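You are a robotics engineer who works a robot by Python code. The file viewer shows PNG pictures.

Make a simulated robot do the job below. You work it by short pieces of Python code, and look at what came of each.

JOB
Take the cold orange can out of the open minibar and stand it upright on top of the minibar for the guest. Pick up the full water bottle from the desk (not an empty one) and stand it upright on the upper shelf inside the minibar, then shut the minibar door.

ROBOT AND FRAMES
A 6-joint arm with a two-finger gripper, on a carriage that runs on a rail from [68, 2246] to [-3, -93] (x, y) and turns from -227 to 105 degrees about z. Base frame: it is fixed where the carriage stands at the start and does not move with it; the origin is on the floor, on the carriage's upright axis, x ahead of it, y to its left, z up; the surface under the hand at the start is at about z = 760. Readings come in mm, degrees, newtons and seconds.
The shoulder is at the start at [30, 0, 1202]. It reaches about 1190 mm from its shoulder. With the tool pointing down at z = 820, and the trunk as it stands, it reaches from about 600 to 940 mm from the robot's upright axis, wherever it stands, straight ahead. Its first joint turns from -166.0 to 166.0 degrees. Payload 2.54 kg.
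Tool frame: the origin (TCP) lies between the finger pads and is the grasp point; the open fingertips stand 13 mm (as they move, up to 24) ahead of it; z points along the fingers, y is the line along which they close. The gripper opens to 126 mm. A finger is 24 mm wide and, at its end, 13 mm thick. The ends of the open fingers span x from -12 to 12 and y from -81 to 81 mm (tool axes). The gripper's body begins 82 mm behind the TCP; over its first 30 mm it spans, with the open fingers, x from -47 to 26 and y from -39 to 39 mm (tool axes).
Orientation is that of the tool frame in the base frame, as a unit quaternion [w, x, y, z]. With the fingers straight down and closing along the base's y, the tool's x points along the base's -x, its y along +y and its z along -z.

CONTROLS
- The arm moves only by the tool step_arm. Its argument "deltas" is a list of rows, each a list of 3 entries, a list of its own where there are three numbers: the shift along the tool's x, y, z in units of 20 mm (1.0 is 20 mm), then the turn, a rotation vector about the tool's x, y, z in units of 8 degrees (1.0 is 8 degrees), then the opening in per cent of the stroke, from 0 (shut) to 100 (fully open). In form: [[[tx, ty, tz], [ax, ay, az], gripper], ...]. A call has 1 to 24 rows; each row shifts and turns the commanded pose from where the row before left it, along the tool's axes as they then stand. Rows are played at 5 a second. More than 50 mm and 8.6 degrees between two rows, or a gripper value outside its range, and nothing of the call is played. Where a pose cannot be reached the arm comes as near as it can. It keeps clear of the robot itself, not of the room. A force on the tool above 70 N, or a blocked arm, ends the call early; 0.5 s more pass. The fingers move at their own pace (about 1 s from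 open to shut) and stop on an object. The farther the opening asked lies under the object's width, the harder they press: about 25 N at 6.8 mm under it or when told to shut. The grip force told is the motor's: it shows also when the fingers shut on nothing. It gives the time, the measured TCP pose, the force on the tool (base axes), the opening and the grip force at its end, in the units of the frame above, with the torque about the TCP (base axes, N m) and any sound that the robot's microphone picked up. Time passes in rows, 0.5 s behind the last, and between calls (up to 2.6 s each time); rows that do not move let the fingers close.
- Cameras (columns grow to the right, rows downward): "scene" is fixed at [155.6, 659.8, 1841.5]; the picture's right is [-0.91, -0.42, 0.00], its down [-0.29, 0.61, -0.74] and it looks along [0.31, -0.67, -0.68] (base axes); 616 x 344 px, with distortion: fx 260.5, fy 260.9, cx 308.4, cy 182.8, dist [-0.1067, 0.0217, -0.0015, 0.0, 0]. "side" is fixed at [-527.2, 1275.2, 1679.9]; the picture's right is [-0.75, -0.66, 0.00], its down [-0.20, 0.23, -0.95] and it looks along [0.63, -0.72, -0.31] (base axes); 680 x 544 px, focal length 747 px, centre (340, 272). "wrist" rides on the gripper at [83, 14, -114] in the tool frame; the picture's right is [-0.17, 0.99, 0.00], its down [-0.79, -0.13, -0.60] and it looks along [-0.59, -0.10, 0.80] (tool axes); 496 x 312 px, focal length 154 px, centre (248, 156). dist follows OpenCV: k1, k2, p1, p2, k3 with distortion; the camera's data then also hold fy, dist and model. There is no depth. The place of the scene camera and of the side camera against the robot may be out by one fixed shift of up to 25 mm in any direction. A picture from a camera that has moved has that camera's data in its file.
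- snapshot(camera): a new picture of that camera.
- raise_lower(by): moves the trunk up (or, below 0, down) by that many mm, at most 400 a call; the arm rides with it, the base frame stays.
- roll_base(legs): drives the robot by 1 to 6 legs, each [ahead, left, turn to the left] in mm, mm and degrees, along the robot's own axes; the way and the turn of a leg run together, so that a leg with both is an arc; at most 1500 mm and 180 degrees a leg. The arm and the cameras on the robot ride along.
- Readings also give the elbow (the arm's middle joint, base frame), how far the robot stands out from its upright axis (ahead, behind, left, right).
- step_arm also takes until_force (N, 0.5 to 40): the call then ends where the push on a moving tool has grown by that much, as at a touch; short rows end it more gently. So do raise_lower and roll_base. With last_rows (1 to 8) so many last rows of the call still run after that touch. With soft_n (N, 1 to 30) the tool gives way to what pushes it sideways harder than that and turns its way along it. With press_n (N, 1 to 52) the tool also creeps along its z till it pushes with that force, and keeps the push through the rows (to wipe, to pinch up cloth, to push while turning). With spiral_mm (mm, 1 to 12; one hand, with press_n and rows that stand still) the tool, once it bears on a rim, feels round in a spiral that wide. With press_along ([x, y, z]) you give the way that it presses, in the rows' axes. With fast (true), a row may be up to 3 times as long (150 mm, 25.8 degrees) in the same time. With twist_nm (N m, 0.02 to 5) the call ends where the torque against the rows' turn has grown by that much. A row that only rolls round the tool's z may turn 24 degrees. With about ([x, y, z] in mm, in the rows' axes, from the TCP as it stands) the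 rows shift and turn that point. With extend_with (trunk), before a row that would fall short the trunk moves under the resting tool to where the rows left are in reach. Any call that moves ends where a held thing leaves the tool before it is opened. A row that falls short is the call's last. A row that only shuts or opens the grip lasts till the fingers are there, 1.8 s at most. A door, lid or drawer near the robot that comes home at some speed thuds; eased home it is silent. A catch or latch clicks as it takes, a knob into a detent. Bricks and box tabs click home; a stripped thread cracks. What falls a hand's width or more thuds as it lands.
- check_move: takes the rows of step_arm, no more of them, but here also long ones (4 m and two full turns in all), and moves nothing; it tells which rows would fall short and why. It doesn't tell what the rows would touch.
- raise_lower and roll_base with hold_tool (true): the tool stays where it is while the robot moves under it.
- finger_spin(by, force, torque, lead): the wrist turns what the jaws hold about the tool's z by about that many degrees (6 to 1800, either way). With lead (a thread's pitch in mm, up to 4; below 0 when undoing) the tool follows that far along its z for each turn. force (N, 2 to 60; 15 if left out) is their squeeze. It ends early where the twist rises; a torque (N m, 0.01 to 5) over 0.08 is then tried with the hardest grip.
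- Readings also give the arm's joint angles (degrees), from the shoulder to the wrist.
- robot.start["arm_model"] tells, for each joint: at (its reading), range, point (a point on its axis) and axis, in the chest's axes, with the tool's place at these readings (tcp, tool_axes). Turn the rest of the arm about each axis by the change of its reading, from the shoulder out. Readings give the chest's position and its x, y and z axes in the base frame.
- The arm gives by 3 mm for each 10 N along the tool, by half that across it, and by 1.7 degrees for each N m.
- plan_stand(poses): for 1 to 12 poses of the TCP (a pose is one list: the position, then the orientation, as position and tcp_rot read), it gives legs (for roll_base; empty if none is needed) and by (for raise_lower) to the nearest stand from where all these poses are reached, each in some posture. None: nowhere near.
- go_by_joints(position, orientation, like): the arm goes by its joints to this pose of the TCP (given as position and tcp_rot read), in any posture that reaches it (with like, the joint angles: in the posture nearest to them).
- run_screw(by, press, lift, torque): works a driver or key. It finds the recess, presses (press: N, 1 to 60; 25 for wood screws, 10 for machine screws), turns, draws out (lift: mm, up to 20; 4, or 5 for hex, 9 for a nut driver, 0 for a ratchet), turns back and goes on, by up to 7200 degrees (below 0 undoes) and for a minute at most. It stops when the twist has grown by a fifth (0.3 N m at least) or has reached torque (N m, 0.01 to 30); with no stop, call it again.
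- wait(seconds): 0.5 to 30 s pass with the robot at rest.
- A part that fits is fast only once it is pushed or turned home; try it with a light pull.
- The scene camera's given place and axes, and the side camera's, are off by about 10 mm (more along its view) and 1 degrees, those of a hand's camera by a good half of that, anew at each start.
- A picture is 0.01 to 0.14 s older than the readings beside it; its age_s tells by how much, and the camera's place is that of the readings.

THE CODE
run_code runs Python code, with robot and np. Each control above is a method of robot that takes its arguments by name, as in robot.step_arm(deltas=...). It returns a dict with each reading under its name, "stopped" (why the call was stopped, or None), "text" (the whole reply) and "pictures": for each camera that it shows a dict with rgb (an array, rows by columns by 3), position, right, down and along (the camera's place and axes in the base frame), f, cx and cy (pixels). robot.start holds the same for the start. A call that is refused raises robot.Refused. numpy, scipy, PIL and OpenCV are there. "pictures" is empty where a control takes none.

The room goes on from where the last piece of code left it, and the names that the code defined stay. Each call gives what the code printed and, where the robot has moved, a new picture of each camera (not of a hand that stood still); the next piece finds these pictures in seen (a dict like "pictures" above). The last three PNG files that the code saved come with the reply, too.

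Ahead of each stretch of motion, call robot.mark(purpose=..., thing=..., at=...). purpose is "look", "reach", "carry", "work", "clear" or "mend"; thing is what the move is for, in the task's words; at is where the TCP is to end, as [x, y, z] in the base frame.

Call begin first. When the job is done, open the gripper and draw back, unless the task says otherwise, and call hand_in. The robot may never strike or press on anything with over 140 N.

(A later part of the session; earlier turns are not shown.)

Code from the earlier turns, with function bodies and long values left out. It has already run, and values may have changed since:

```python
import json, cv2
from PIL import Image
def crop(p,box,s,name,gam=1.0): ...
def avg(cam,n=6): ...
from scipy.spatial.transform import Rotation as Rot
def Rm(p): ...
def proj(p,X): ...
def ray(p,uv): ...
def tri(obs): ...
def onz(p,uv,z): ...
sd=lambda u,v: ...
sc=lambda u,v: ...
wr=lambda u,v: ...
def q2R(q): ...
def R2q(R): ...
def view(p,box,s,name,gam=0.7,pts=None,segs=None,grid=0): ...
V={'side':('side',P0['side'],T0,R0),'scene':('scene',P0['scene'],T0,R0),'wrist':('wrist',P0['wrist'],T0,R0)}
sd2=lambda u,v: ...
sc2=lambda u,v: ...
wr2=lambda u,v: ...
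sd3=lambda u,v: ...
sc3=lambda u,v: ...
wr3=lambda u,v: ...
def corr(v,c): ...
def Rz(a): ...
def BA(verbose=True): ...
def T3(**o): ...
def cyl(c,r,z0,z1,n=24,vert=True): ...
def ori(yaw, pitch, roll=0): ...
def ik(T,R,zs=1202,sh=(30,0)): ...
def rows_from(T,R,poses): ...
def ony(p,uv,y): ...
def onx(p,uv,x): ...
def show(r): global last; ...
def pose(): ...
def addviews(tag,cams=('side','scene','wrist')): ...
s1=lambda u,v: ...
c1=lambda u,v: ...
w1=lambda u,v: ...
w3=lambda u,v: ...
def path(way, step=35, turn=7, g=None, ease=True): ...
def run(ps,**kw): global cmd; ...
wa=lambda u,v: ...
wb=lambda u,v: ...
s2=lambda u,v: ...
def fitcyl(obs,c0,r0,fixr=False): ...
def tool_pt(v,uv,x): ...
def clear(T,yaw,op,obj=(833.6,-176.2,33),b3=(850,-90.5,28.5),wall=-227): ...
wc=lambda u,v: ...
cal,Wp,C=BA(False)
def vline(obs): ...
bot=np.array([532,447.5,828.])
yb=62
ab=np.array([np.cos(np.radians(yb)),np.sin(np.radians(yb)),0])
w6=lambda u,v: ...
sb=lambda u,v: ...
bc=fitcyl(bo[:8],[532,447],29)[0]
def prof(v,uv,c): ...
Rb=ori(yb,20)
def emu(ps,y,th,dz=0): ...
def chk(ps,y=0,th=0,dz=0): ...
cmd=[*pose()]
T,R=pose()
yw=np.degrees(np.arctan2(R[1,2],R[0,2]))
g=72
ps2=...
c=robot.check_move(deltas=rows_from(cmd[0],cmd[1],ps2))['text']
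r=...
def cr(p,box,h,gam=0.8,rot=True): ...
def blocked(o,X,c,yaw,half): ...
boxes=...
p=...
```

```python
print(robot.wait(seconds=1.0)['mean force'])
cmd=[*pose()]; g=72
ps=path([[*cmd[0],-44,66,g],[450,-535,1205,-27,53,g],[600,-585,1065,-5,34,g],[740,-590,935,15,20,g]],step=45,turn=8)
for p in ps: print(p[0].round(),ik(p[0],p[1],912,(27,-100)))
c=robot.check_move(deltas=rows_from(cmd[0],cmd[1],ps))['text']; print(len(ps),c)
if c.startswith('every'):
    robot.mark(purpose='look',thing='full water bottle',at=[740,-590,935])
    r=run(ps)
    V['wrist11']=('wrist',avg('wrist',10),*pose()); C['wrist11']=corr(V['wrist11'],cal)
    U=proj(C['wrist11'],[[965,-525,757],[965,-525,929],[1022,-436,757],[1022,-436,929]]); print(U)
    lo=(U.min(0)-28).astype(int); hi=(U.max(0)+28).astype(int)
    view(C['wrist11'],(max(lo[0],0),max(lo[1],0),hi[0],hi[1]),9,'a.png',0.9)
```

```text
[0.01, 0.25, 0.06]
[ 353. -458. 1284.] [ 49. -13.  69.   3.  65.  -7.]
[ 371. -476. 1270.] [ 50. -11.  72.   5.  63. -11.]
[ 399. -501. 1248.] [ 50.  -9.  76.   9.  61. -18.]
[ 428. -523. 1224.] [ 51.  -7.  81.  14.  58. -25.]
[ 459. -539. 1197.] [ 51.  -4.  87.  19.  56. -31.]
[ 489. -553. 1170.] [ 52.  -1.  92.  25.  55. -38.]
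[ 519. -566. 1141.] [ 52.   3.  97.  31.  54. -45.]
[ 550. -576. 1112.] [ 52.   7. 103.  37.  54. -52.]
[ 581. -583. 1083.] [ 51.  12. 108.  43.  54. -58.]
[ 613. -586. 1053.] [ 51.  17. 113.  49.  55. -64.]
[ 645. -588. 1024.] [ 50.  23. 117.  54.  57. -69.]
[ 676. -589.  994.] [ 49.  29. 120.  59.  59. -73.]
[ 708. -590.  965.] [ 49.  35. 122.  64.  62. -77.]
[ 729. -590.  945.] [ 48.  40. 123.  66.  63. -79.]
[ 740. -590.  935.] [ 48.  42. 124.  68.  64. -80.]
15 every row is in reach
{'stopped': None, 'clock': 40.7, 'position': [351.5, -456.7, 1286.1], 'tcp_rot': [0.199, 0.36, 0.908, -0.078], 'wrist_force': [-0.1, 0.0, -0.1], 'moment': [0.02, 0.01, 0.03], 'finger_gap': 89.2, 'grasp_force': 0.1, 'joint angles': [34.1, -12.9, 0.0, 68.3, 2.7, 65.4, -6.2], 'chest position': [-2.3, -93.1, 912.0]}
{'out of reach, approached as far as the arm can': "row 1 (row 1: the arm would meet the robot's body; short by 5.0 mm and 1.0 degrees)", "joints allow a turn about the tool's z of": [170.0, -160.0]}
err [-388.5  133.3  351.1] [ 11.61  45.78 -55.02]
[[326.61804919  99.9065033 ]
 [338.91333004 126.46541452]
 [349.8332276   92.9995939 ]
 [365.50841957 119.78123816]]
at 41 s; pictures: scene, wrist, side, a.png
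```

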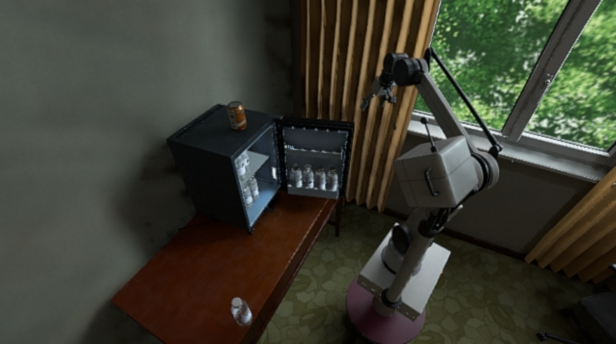

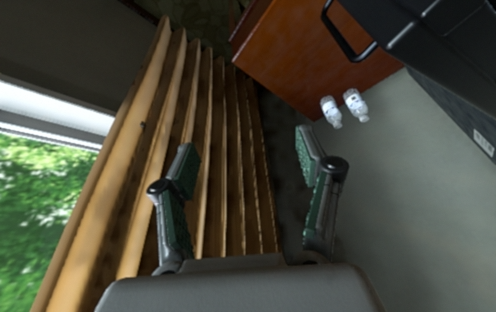

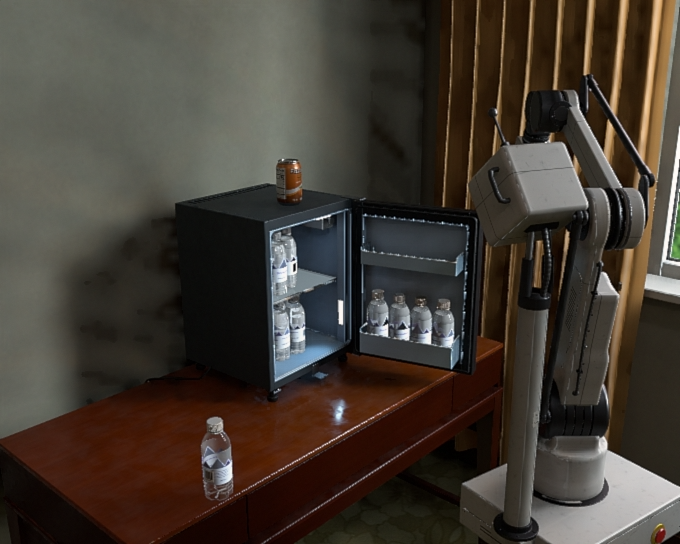

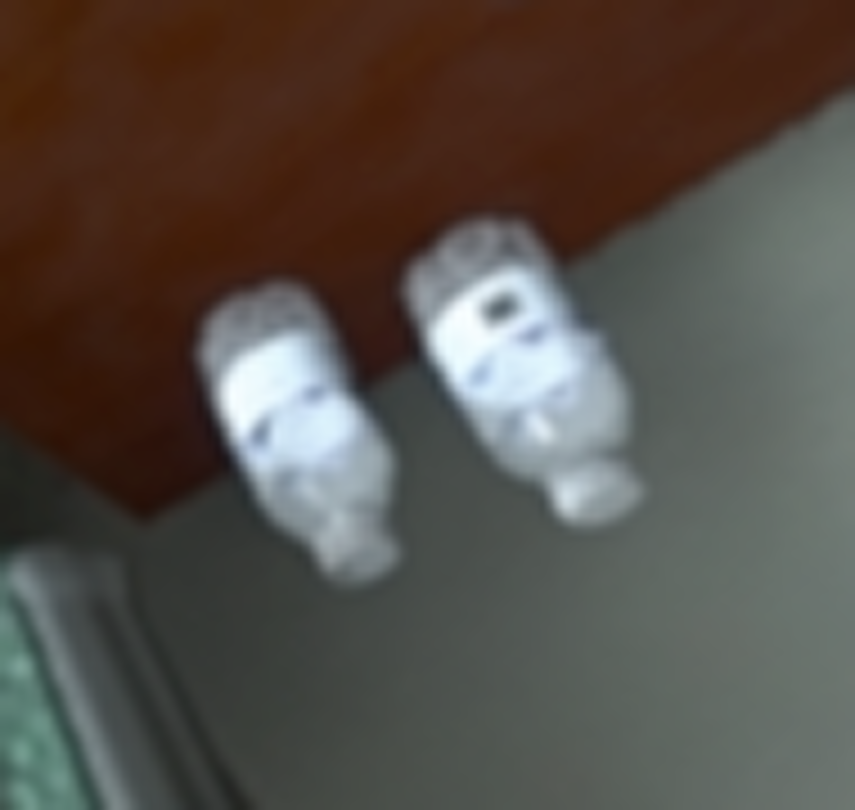

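```python
def run(ps,**kw):
    global cmd
    assert len(ps)<=24,len(ps)
    r=robot.step_arm(deltas=rows_from(cmd[0],cmd[1],ps),**kw); show(r)
    if 'out of reach' in r['text'] and not r['stopped']: r['stopped']='short'
    cmd=[np.array(ps[-1][0],float),ps[-1][1]] if not r['stopped'] else [*pose()]
    T,R=pose(); print('err',(T-ps[-1][0]).round(1),np.degrees(Rot.from_matrix(R@ps[-1][1].T).as_rotvec()).round(2))
    return r
p=C['wrist10']; u=np.array([np.cos(np.radians(15.5)),np.sin(np.radians(15.5)),0])
for s in(20,45):
    for uv in((400,462),(200,155)):
        d=ray(p,(290+uv[0]/7,uv[1]/7)); t=((np.array([401,-347,0])-p['position'])@u+s)/(d@u); print('handle',s,(p['position']+t*d).round())
def fromW(az,r,z,yaw,pitch,g): return [*(np.array([27+r*np.cos(np.radians(az)),-100+r*np.sin(np.radians(az)),z])+235.7*ori(yaw,pitch)[:,2]),yaw,pitch,g]
cmd=[*pose()]; g=72
ps=path([[*cmd[0],-43,65.4,g],fromW(-46.8,420,1440,-40,61,g),fromW(-46.5,490,1340,-32,53,g),fromW(-46.5,600,1180,-10,36,g),fromW(-46.5,725,1015,14,20,g)],step=45,turn=8)
for p in ps: print(p[0].round(),ik(p[0],p[1],912,(27,-100)))
c=robot.check_move(deltas=rows_from(cmd[0],cmd[1],ps))['text']; print(len(ps),c)
if c.startswith('every'):
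    robot.mark(purpose='look',thing='full water bottle',at=ps[-1][0].round().tolist())
    r=run(ps)
    V['wrist12']=('wrist',avg('wrist',10),*pose()); C['wrist12']=corr(V['wrist12'],cal)
    U=proj(C['wrist12'],[[965,-525,757],[965,-525,929],[1022,-436,757],[1022,-436,929]]); print(U)
    lo=(U.min(0)-28).astype(int); hi=(U.max(0)+28).astype(int); print(lo)
    view(C['wrist12'],(max(lo[0],0),max(lo[1],0),hi[0],hi[1]),9,'a.png',0.9)
```

```text
handle 20 [ 426. -364. 1201.]
handle 20 [ 426. -363. 1097.]
handle 45 [ 453. -365. 1173.]
handle 45 [ 452. -364. 1052.]
[ 361. -461. 1276.] [ 48. -13.  70.   3.  65.  -6.]
[ 380. -469. 1257.] [ 48. -12.  74.   3.  63.  -7.]
[ 408. -483. 1228.] [ 47. -10.  79.   4.  61.  -8.]
[ 435. -500. 1200.] [ 46.  -8.  84.   6.  58. -11.]
[ 462. -519. 1173.] [ 47.  -5.  89.   8.  56. -15.]
[ 491. -533. 1146.] [ 46.  -2.  94.  11.  54. -19.]
[ 523. -545. 1121.] [ 46.   1.  99.  16.  52. -25.]
[ 556. -555. 1096.] [ 46.   5. 103.  22.  50. -33.]
[ 590. -563. 1072.] [ 46.  10. 108.  30.  49. -41.]
[ 623. -568. 1046.] [ 47.  15. 112.  38.  49. -50.]
[ 655. -570. 1018.] [ 47.  20. 117.  46.  51. -59.]
[ 685. -571.  990.] [ 47.  27. 121.  54.  54. -67.]
[ 714. -572.  962.] [ 47.  33. 124.  61.  58. -74.]
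[ 732. -572.  943.] [ 47.  38. 125.  65.  61. -77.]
[ 741. -572.  934.] [ 47.  40. 125.  67.  62. -79.]
15 every row is in reach
{'stopped': None, 'clock': 44.1, 'position': [743.5, -567.3, 935.5], 'tcp_rot': [0.569, -0.1, 0.813, 0.072], 'wrist_force': [0.1, 0.7, 0.5], 'moment': [0.02, -0.02, 0.04], 'finger_gap': 89.2, 'grasp_force': 0.1, 'joint angles': [31.5, 40.0, 0.0, 125.2, 67.3, 62.3, -78.9], 'chest position': [-2.3, -93.1, 912.0]}
{"joints allow a turn about the tool's z of": [250.0, -90.0]}
err [2.5 5.  1.1] [0.18 0.05 0.16]
[[231.62295634  35.01756456]
 [246.45491272 124.63077965]
 [266.70467779  43.25117542]
 [275.05119502 117.46023559]]
[203   7]
at 44 s; pictures: scene, wrist, side, a.png
```

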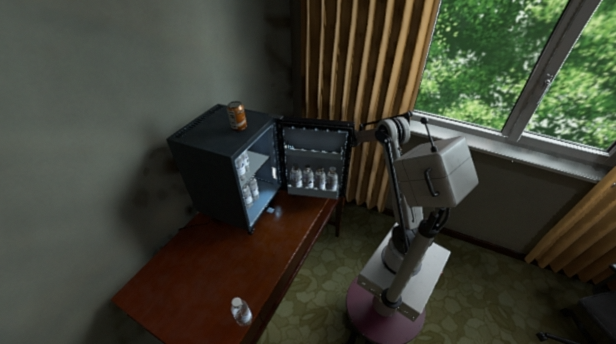

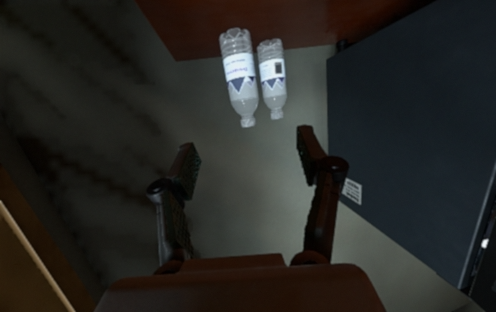

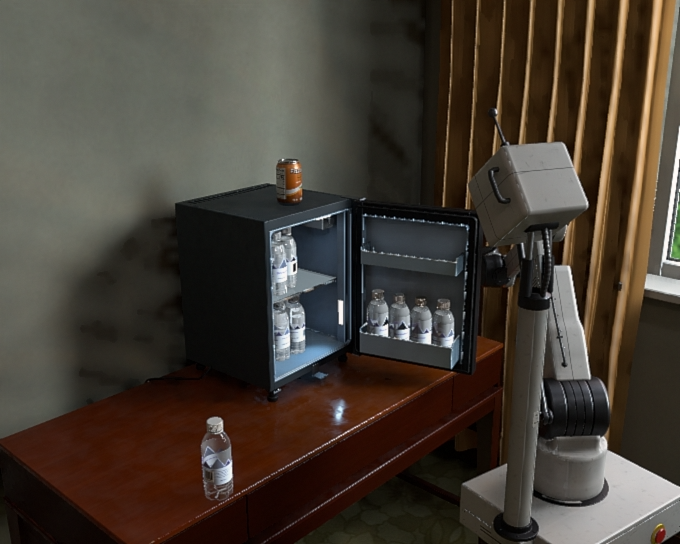

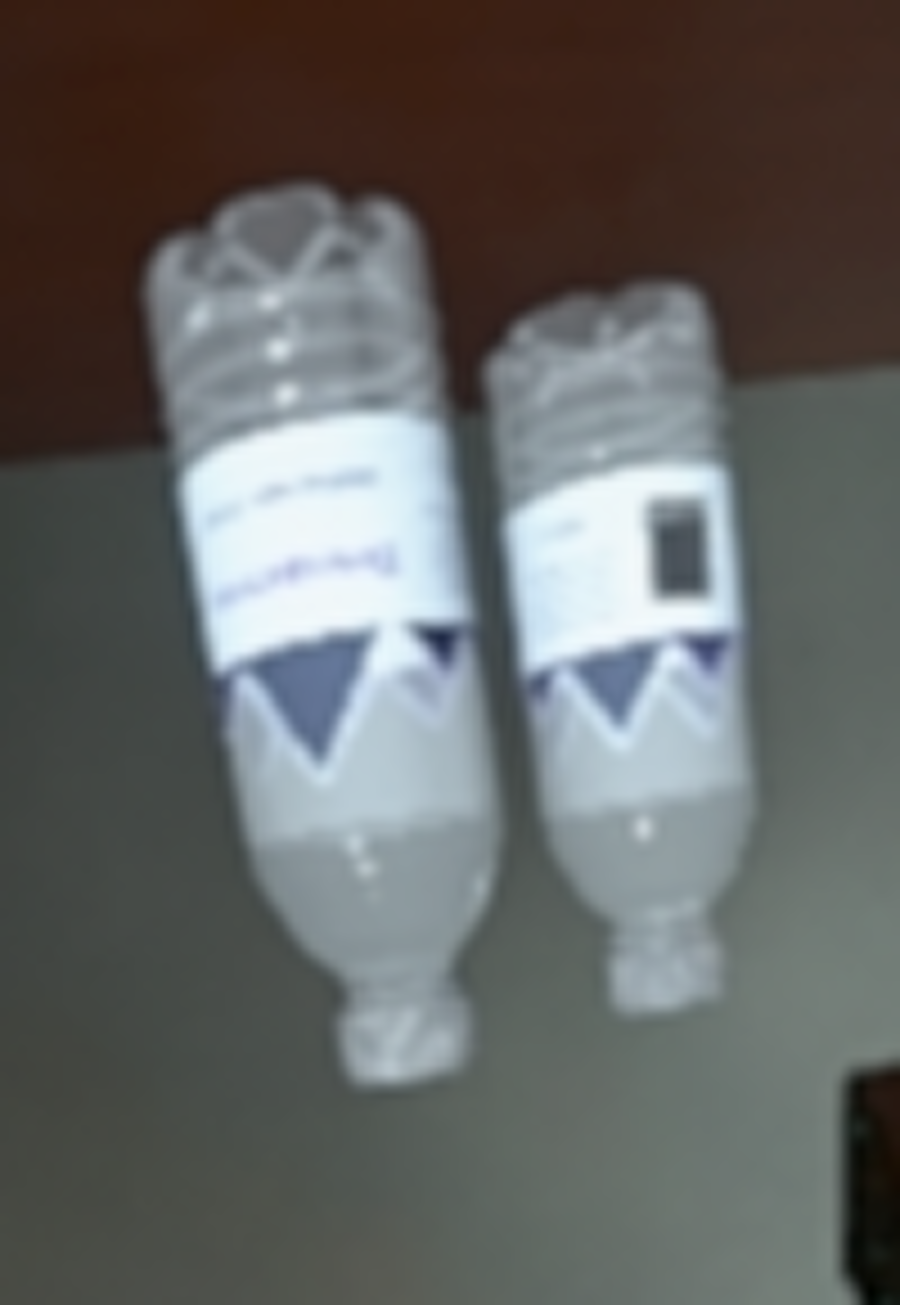

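```python
def st(p,box,h,lo,hi):
    x0,y0,x1,y1=box; a=np.clip((p['rgb'][y0:y1,x0:x1].astype(float)-lo)/(hi-lo),0,1); s=h/a.shape[0]
    return cv2.resize((255*a).astype(np.uint8),(int(a.shape[1]*s),h),interpolation=cv2.INTER_LANCZOS4)[::-1,::-1]
Image.fromarray(np.hstack([st(C['wrist12'],(214,22,292,132),900,50,190),st(C['wrist6'],(210,62,285,210),900,20,150),st(C['wrist2'],(360,35,450,200),900,110,255)])).save('a.png')
Image.fromarray(np.vstack([cr(C['wrist8'],(0,0,496,312),624,0.5),cr(C['wrist12'],(0,0,496,312),624,0.5)])).save('b.png')
print(tri([(C['wrist10'],np.array(w3(1018,381))),(C['wrist12'],np.array((203+407/9,7+1080/9)))]),tri([(C['wrist10'],np.array(w3(1097,360))),(C['wrist12'],np.array((203+667/9,7+1008/9)))]))
```

```text
(array([ 950.87359711, -523.20608912,  932.76642912]), [[-0.2, 0.3], [0.5, -0.4]]) (array([1006.59554378, -435.5115491 ,  931.97573828]), [[-0.1, 0.3], [0.4, -0.3]])
at 44 s; pictures: a.png, b.png
```

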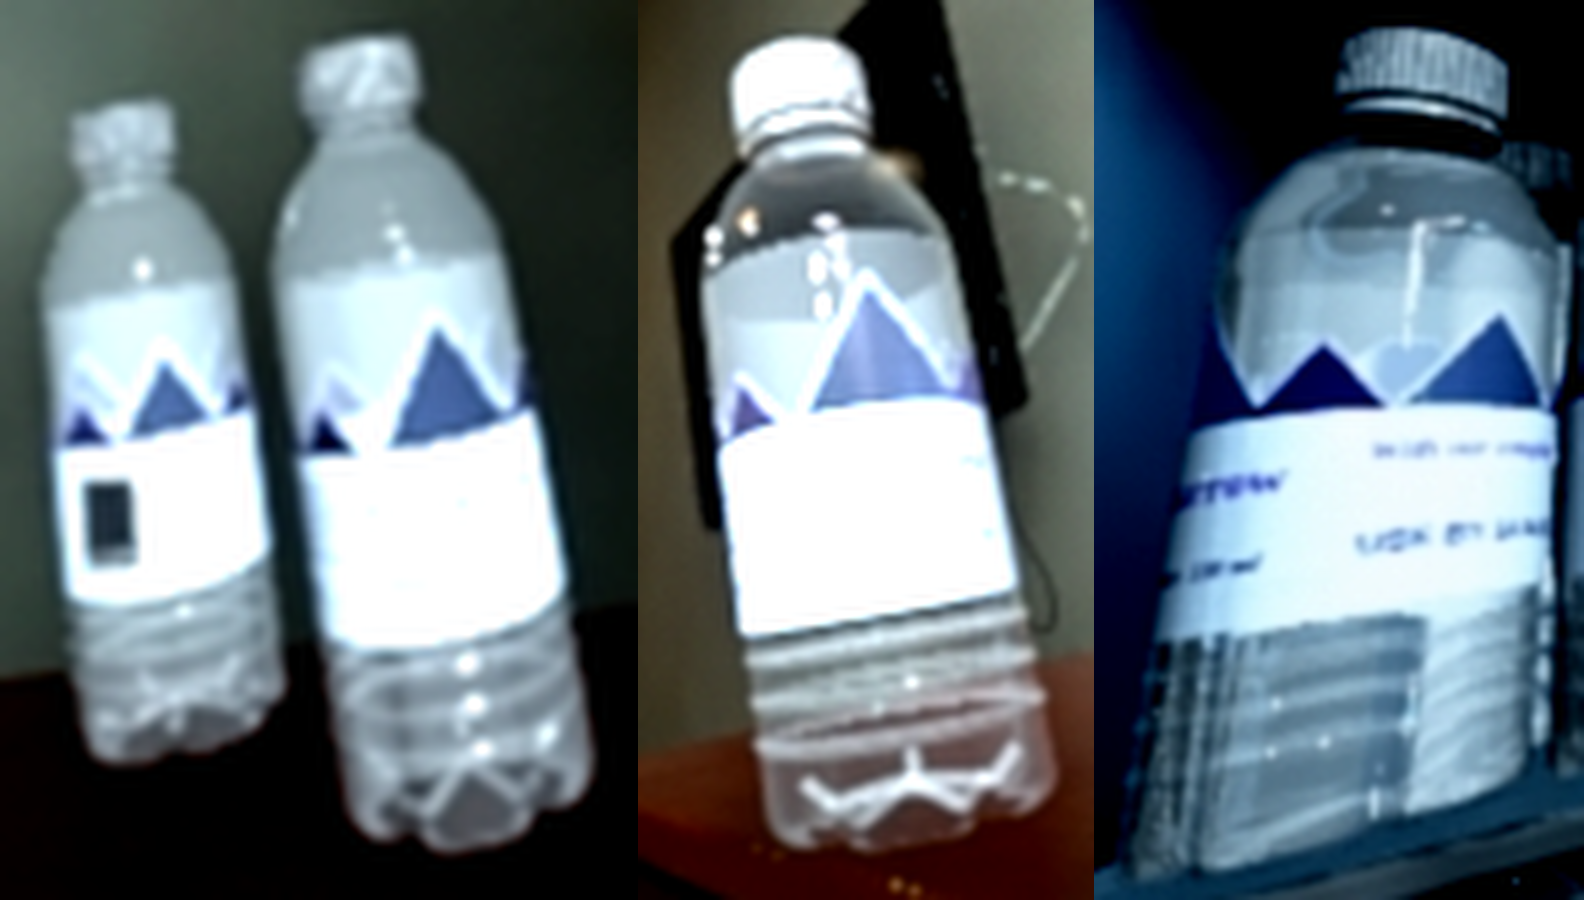

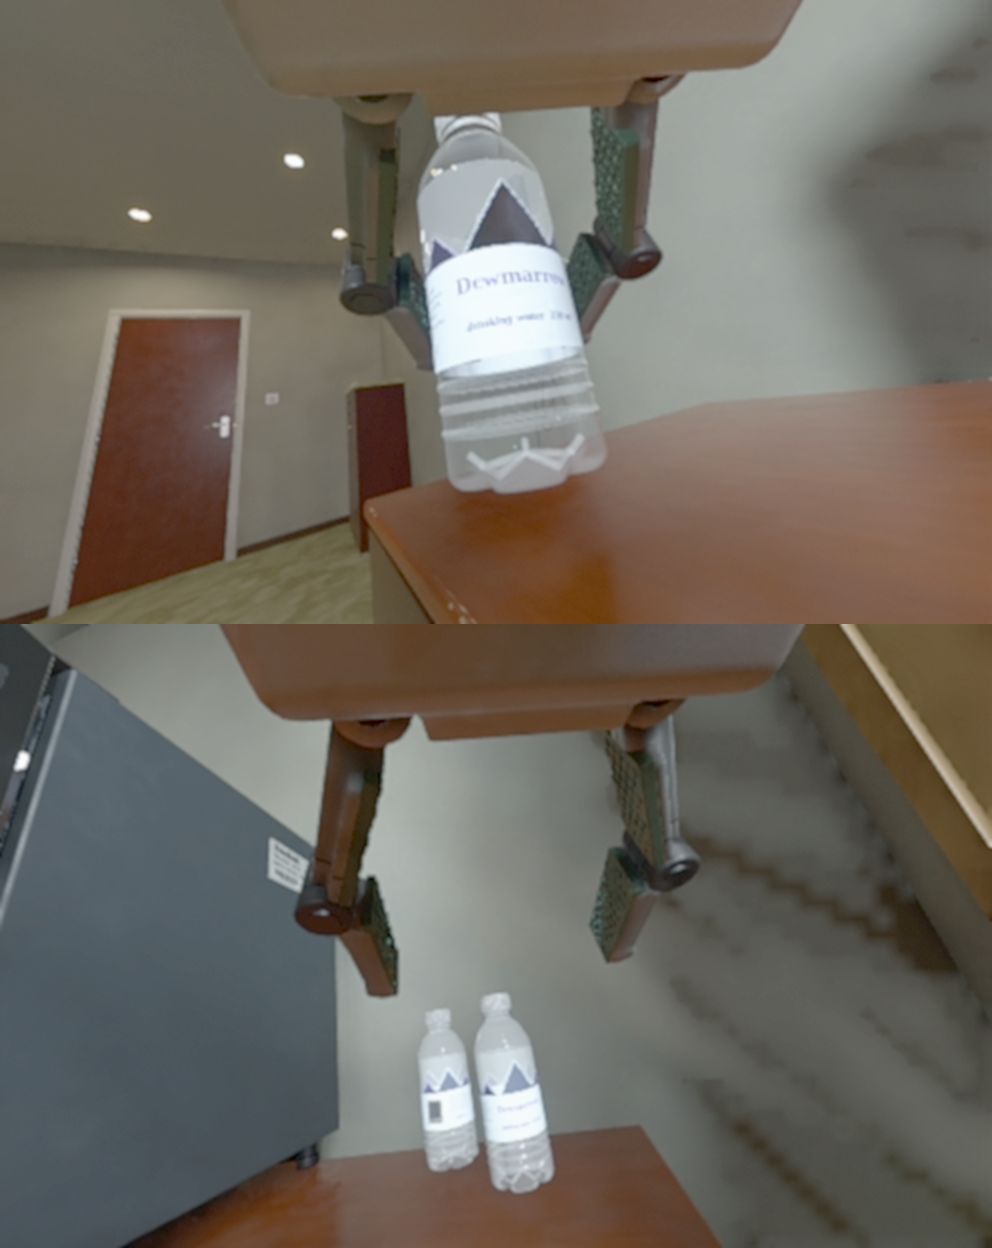

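```python
g=72
ps=path([[*cmd[0],14,20,g],fromW(-46.5,600,1200,-2,28,g),fromW(-46.3,500,1370,-15,35,g),fromW(-42,465,1460,-15,35,g)],step=45,turn=8)
for p in ps: print(p[0].round(),ik(p[0],p[1],912,(27,-100)))
c=robot.check_move(deltas=rows_from(cmd[0],cmd[1],ps))['text']; print(len(ps),c)
if c.startswith('every'):
    robot.mark(purpose='reach',thing='full water bottle',at=[531,445,826])
    r=run(ps)
    if not r['stopped']:
        r=robot.roll_base(legs=[[-9,92,14.6]]); show(r); print(r['robot x, y, heading'])
        cmd=[*pose()]
```

```text
[ 734. -570.  946.] [ 47.  38. 125.  66.  61. -78.]
[ 720. -566.  970.] [ 47.  34. 123.  64.  59. -76.]
[ 698. -559. 1006.] [ 47.  28. 120.  61.  57. -73.]
[ 677. -552. 1041.] [ 47.  22. 116.  58.  54. -70.]
[ 656. -545. 1077.] [ 47.  16. 112.  54.  52. -66.]
[ 633. -538. 1111.] [ 47.  11. 107.  50.  50. -62.]
[ 607. -532. 1144.] [ 47.   7. 103.  46.  48. -57.]
[ 581. -526. 1177.] [ 47.   2.  97.  41.  47. -52.]
[ 562. -518. 1213.] [ 47.  -1.  92.  38.  46. -48.]
[ 559. -504. 1253.] [ 46.  -2.  86.  36.  45. -46.]
[ 559. -484. 1290.] [ 44.  -3.  81.  35.  44. -44.]
[ 559. -469. 1313.] [ 43.  -4.  77.  34.  44. -42.]
[ 559. -461. 1325.] [ 42.  -4.  76.  33.  43. -42.]
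13 every row is in reach
{'stopped': None, 'clock': 47.2, 'position': [565.3, -460.5, 1324.8], 'tcp_rot': [0.457, 0.114, 0.88, -0.06], 'wrist_force': [-0.5, 0.7, -0.2], 'moment': [-0.02, 0.0, 0.0], 'finger_gap': 89.2, 'grasp_force': 0.0, 'joint angles': [26.8, -3.8, 0.0, 75.5, 32.5, 43.0, -41.1], 'chest position': [-2.2, -93.2, 912.0]}
{"joints allow a turn about the tool's z of": [210.0, -130.0]}
err [ 6.2  0.6 -0. ] [-0.05  0.12  0.2 ]
{'stopped': None, 'clock': 48.6, 'position': [643.6, -208.7, 1325.5], 'tcp_rot': [0.462, 0.0, 0.887, 0.0], 'wrist_force': [0.1, 0.4, -0.1], 'moment': [0.02, -0.03, 0.01], 'finger_gap': 89.2, 'grasp_force': 0.1, 'joint angles': [26.8, -3.8, 0.0, 75.6, 32.7, 43.0, -41.3], 'chest position': [-0.3, 1.2, 911.4]}
[-0.8, 0.2, 0.4]
at 49 s; pictures: scene, wrist, side
```

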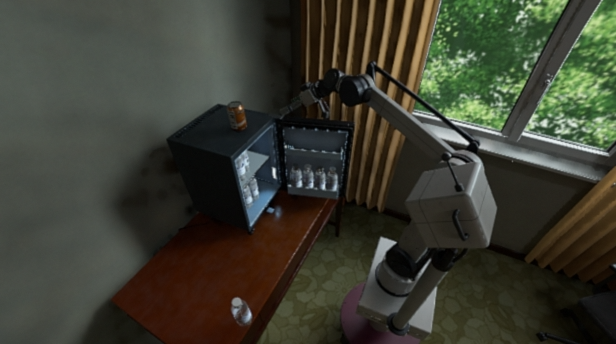

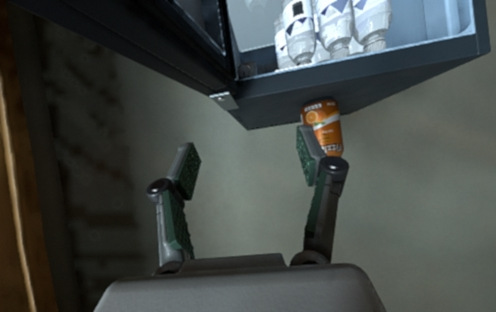

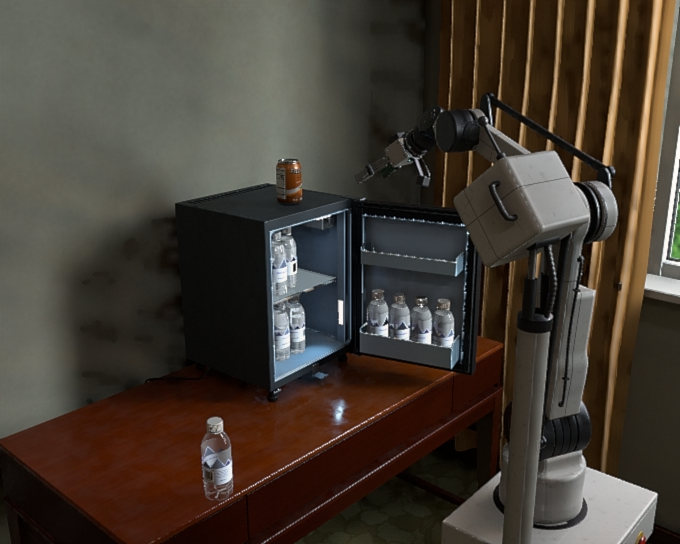

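```python
addviews('13')
view(C['wrist13'],(170,40,290,140),10,'b.png',0.6)
g=72
ps=path([[*cmd[0],0,35,g],[600,-30,1240,12,28,g],[555,125,1085,32,22,g],[492,280,907,55,20,g],[*(bot-82*ab+[0,0,12]),yb,20,g]],step=47)
c=robot.check_move(deltas=rows_from(cmd[0],cmd[1],ps))['text']; print(len(ps),c)
if c.startswith('every'):
    robot.mark(purpose='reach',thing='full water bottle',at=[531,445,826])
    r=run(ps)
    addviews('14')
    view(C['wrist14'],(110,0,370,280),5,'a.png',0.8,segs=cyl(bc,30.4,800,840)+cyl(bc,16.5,914,929))
    view(C['side14'],(180,370,380,510),7,'c.png',0.7,segs=cyl(bc,bc[2],765,840)+cyl(bc,15,914,929))
```

```text
19 every row is in reach
{'stopped': None, 'clock': 53.4, 'position': [491.3, 375.6, 842.2], 'tcp_rot': [0.491, -0.421, 0.704, 0.295], 'wrist_force': [-0.3, -0.3, -0.1], 'moment': [0.01, 0.0, 0.02], 'finger_gap': 89.2, 'grasp_force': 0.0, 'joint angles': [-26.3, 24.2, 0.0, 163.7, 57.8, 40.3, -64.2], 'chest position': [-0.1, 1.6, 911.4]}
{"joints allow a turn about the tool's z of": [230.0, -100.0]}
err [-2.2  0.5  2.2] [-0.08  0.17 -0.16]
at 53 s; pictures: scene, wrist, side, b.png, a.png, c.png
```

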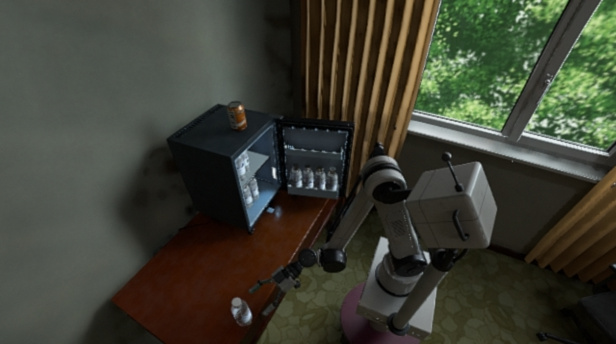

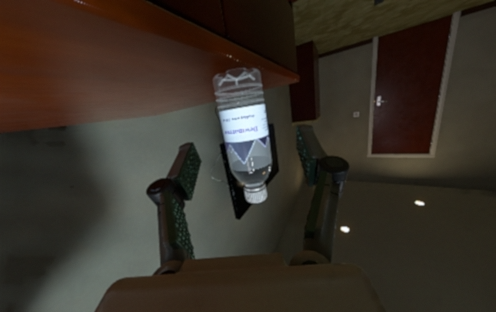

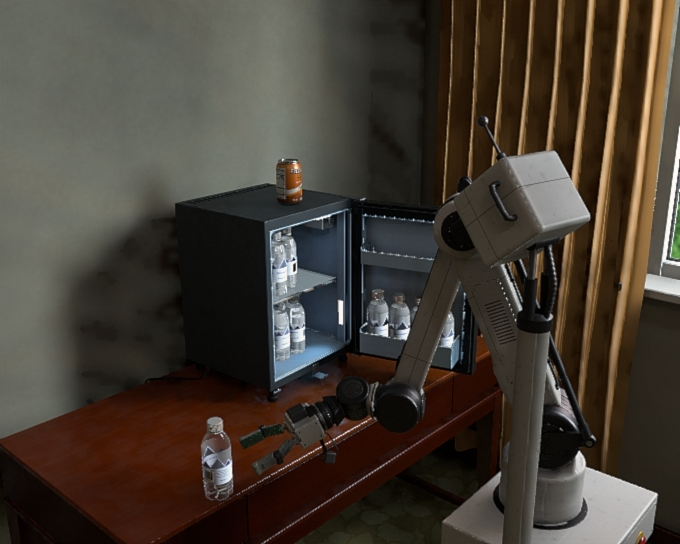

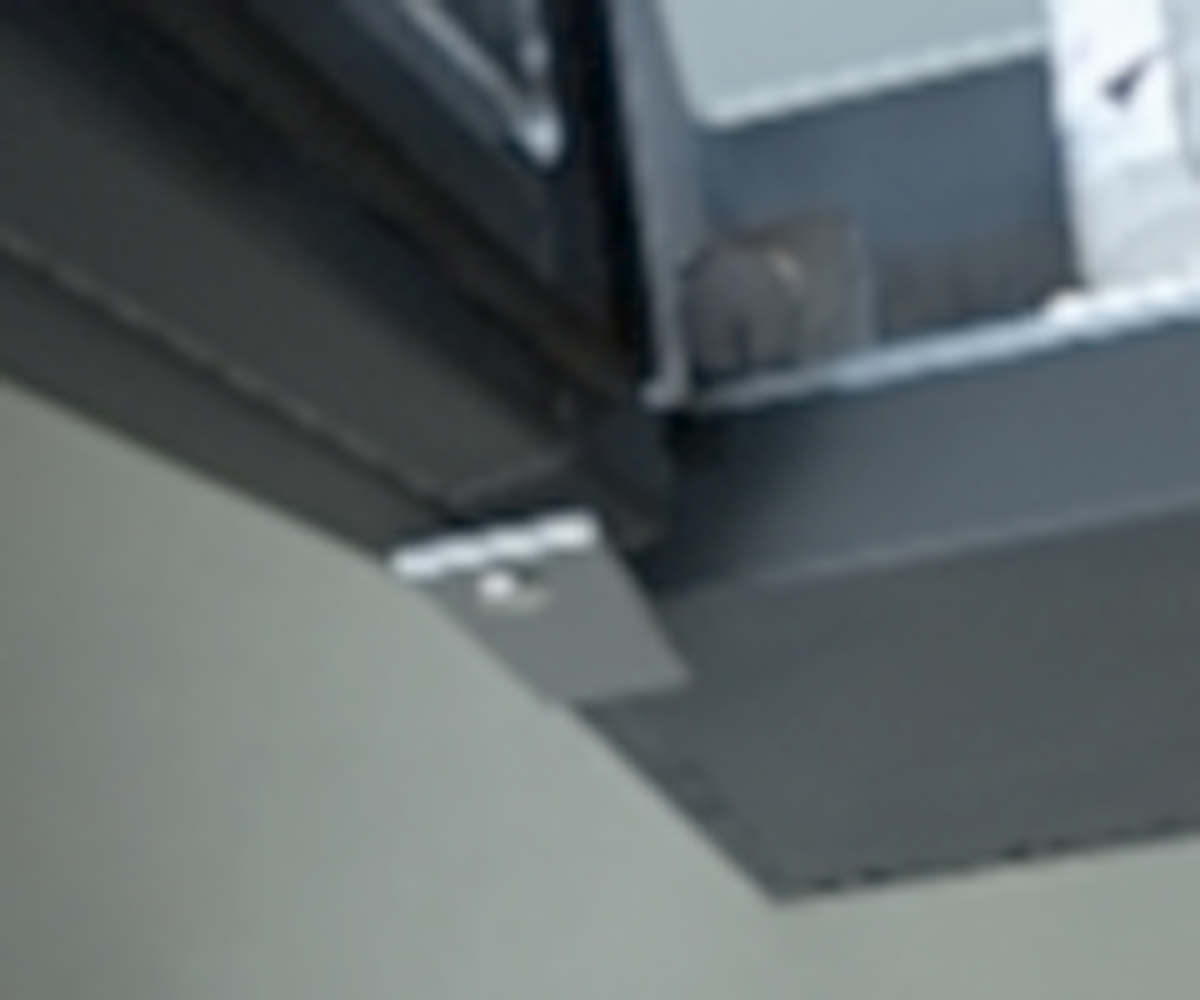

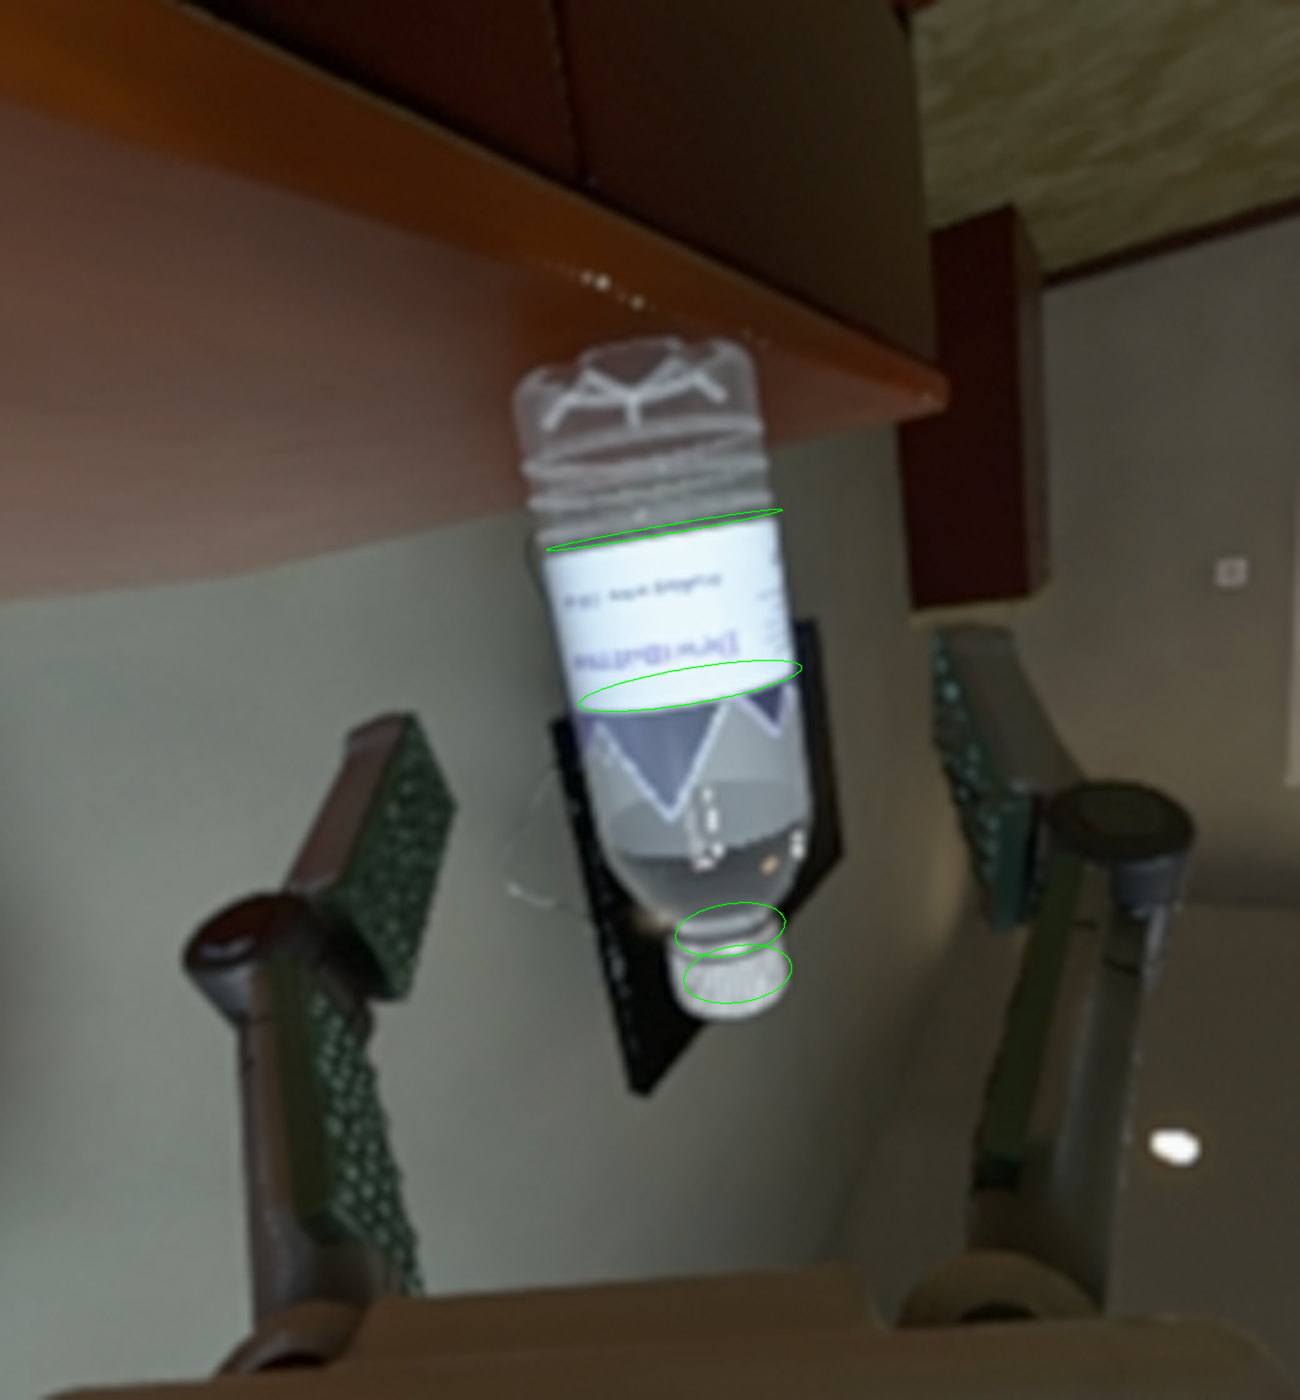

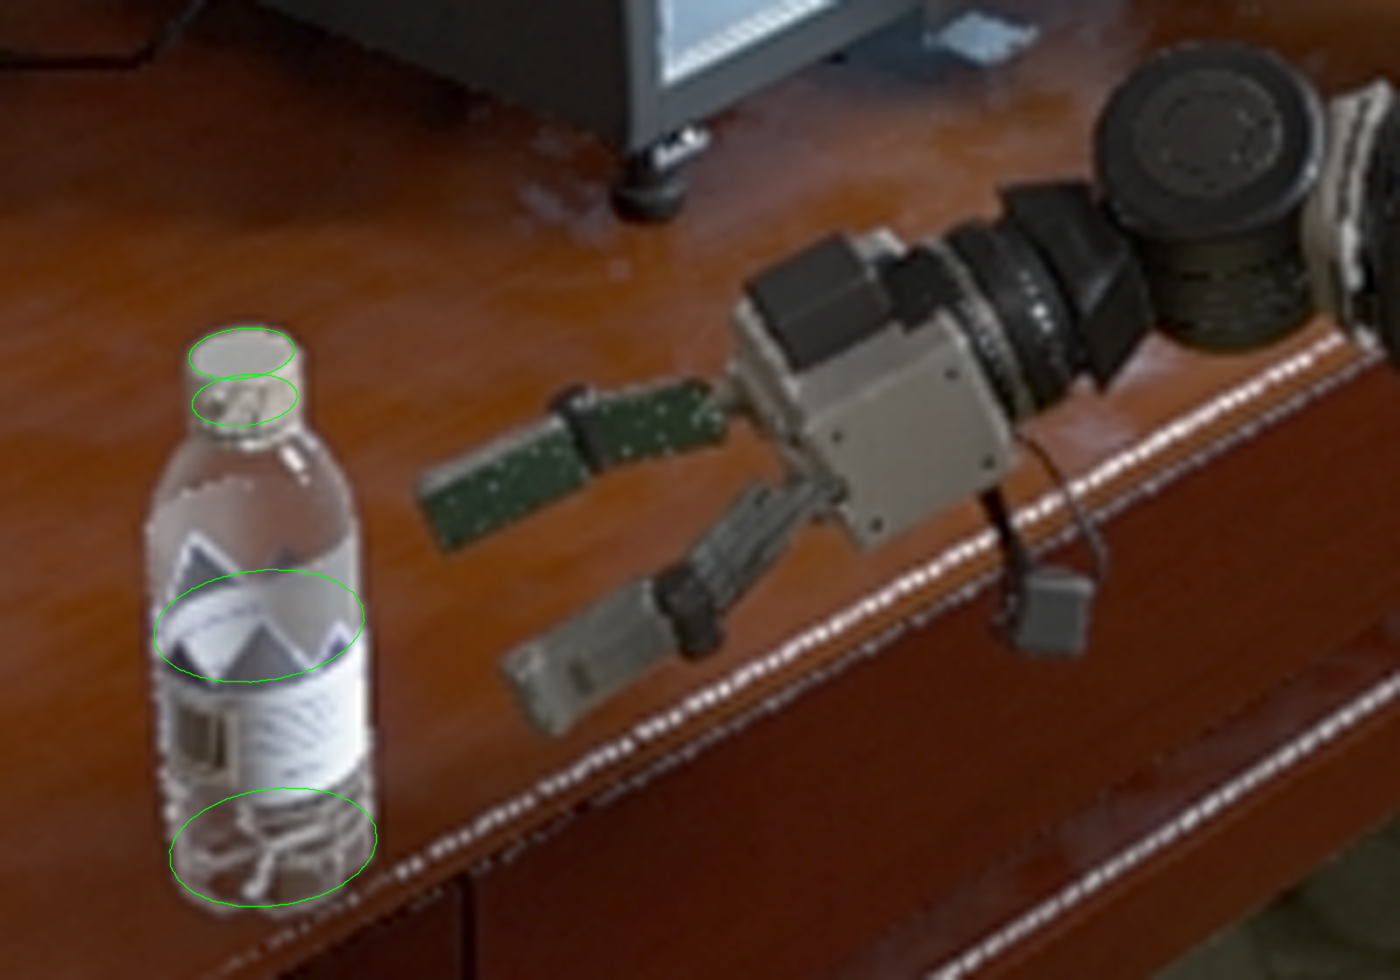

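```python
Tb=np.array([534,443.6,824.5]); T=cmd[0].copy()
robot.mark(purpose='reach',thing='full water bottle',at=Tb.round().tolist())
r=run([(T+f*(Tb-T),Rb,g) for f,g in((.18,72),(.48,72),(.76,72),(.93,72),(1,72),(1,39),(1,39))])
addviews('15',('wrist','side')); Tpick_m=pose()[0]
g=39
ps=[(Tb+[0,0,7],Rb,g),(Tb+[0,-3,24],Rb,g)]
ps+=path([[*ps[-1][0],yb,20,g],[543,375,925,52,20,g],[600,130,1045,14,20,g],[650,-50,1084,-13,20,g],[695,-100,1086,-19,20,g]],step=43,ease=False)
ps+=[(np.array([718,-114,1085.]),ori(-20,20),g),(np.array([732,-122,1084.]),ori(-20,20),g)]
c=robot.check_move(deltas=rows_from(cmd[0],cmd[1],ps))['text']; print(len(ps),c)
if c.startswith('every') and r['grasp_force']>8 and r['finger_gap']>50:
    robot.mark(purpose='carry',thing='full water bottle',at=[825,-160,1075])
    r=run(ps)
    addviews('16')
    view(C['wrist16'],(110,0,400,290),5,'a.png',0.7)
    view(C['side16'],(255,190,405,320),8,'b.png')
```

```text
{'stopped': None, 'clock': 56.0, 'position': [532.2, 442.0, 825.8], 'tcp_rot': [0.49, -0.423, 0.703, 0.296], 'wrist_force': [0.1, 0.6, 0.4], 'moment': [0.01, 0.0, 0.0], 'finger_gap': 52.4, 'grasp_force': 14.8, 'joint angles': [-31.5, 30.8, 0.0, 160.3, 54.0, 36.0, -59.5], 'chest position': [-0.1, 1.6, 911.4]}
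{'mean force': [-0.05, -0.1, -0.12], "joints allow a turn about the tool's z of": [230.0, -110.0]}
err [-1.8 -1.6  1.3] [-0.12  0.17  0.14]
19 every row is in reach
{'stopped': None, 'clock': 60.3, 'position': [732.9, -124.1, 1083.3], 'tcp_rot': [0.564, 0.142, 0.807, -0.098], 'wrist_force': [-0.5, 0.0, -0.4], 'moment': [0.0, 0.01, -0.01], 'finger_gap': 52.4, 'grasp_force': 14.5, 'joint angles': [5.9, 4.1, 0.0, 117.9, -33.8, 24.4, 36.5], 'chest position': [-0.2, 1.6, 911.4]}
{"joints allow a turn about the tool's z of": [130.0, -210.0]}
err [ 0.9 -2.1 -0.7] [0.15 0.08 0.12]
at 60 s; pictures: scene, wrist, side, a.png, b.png
```

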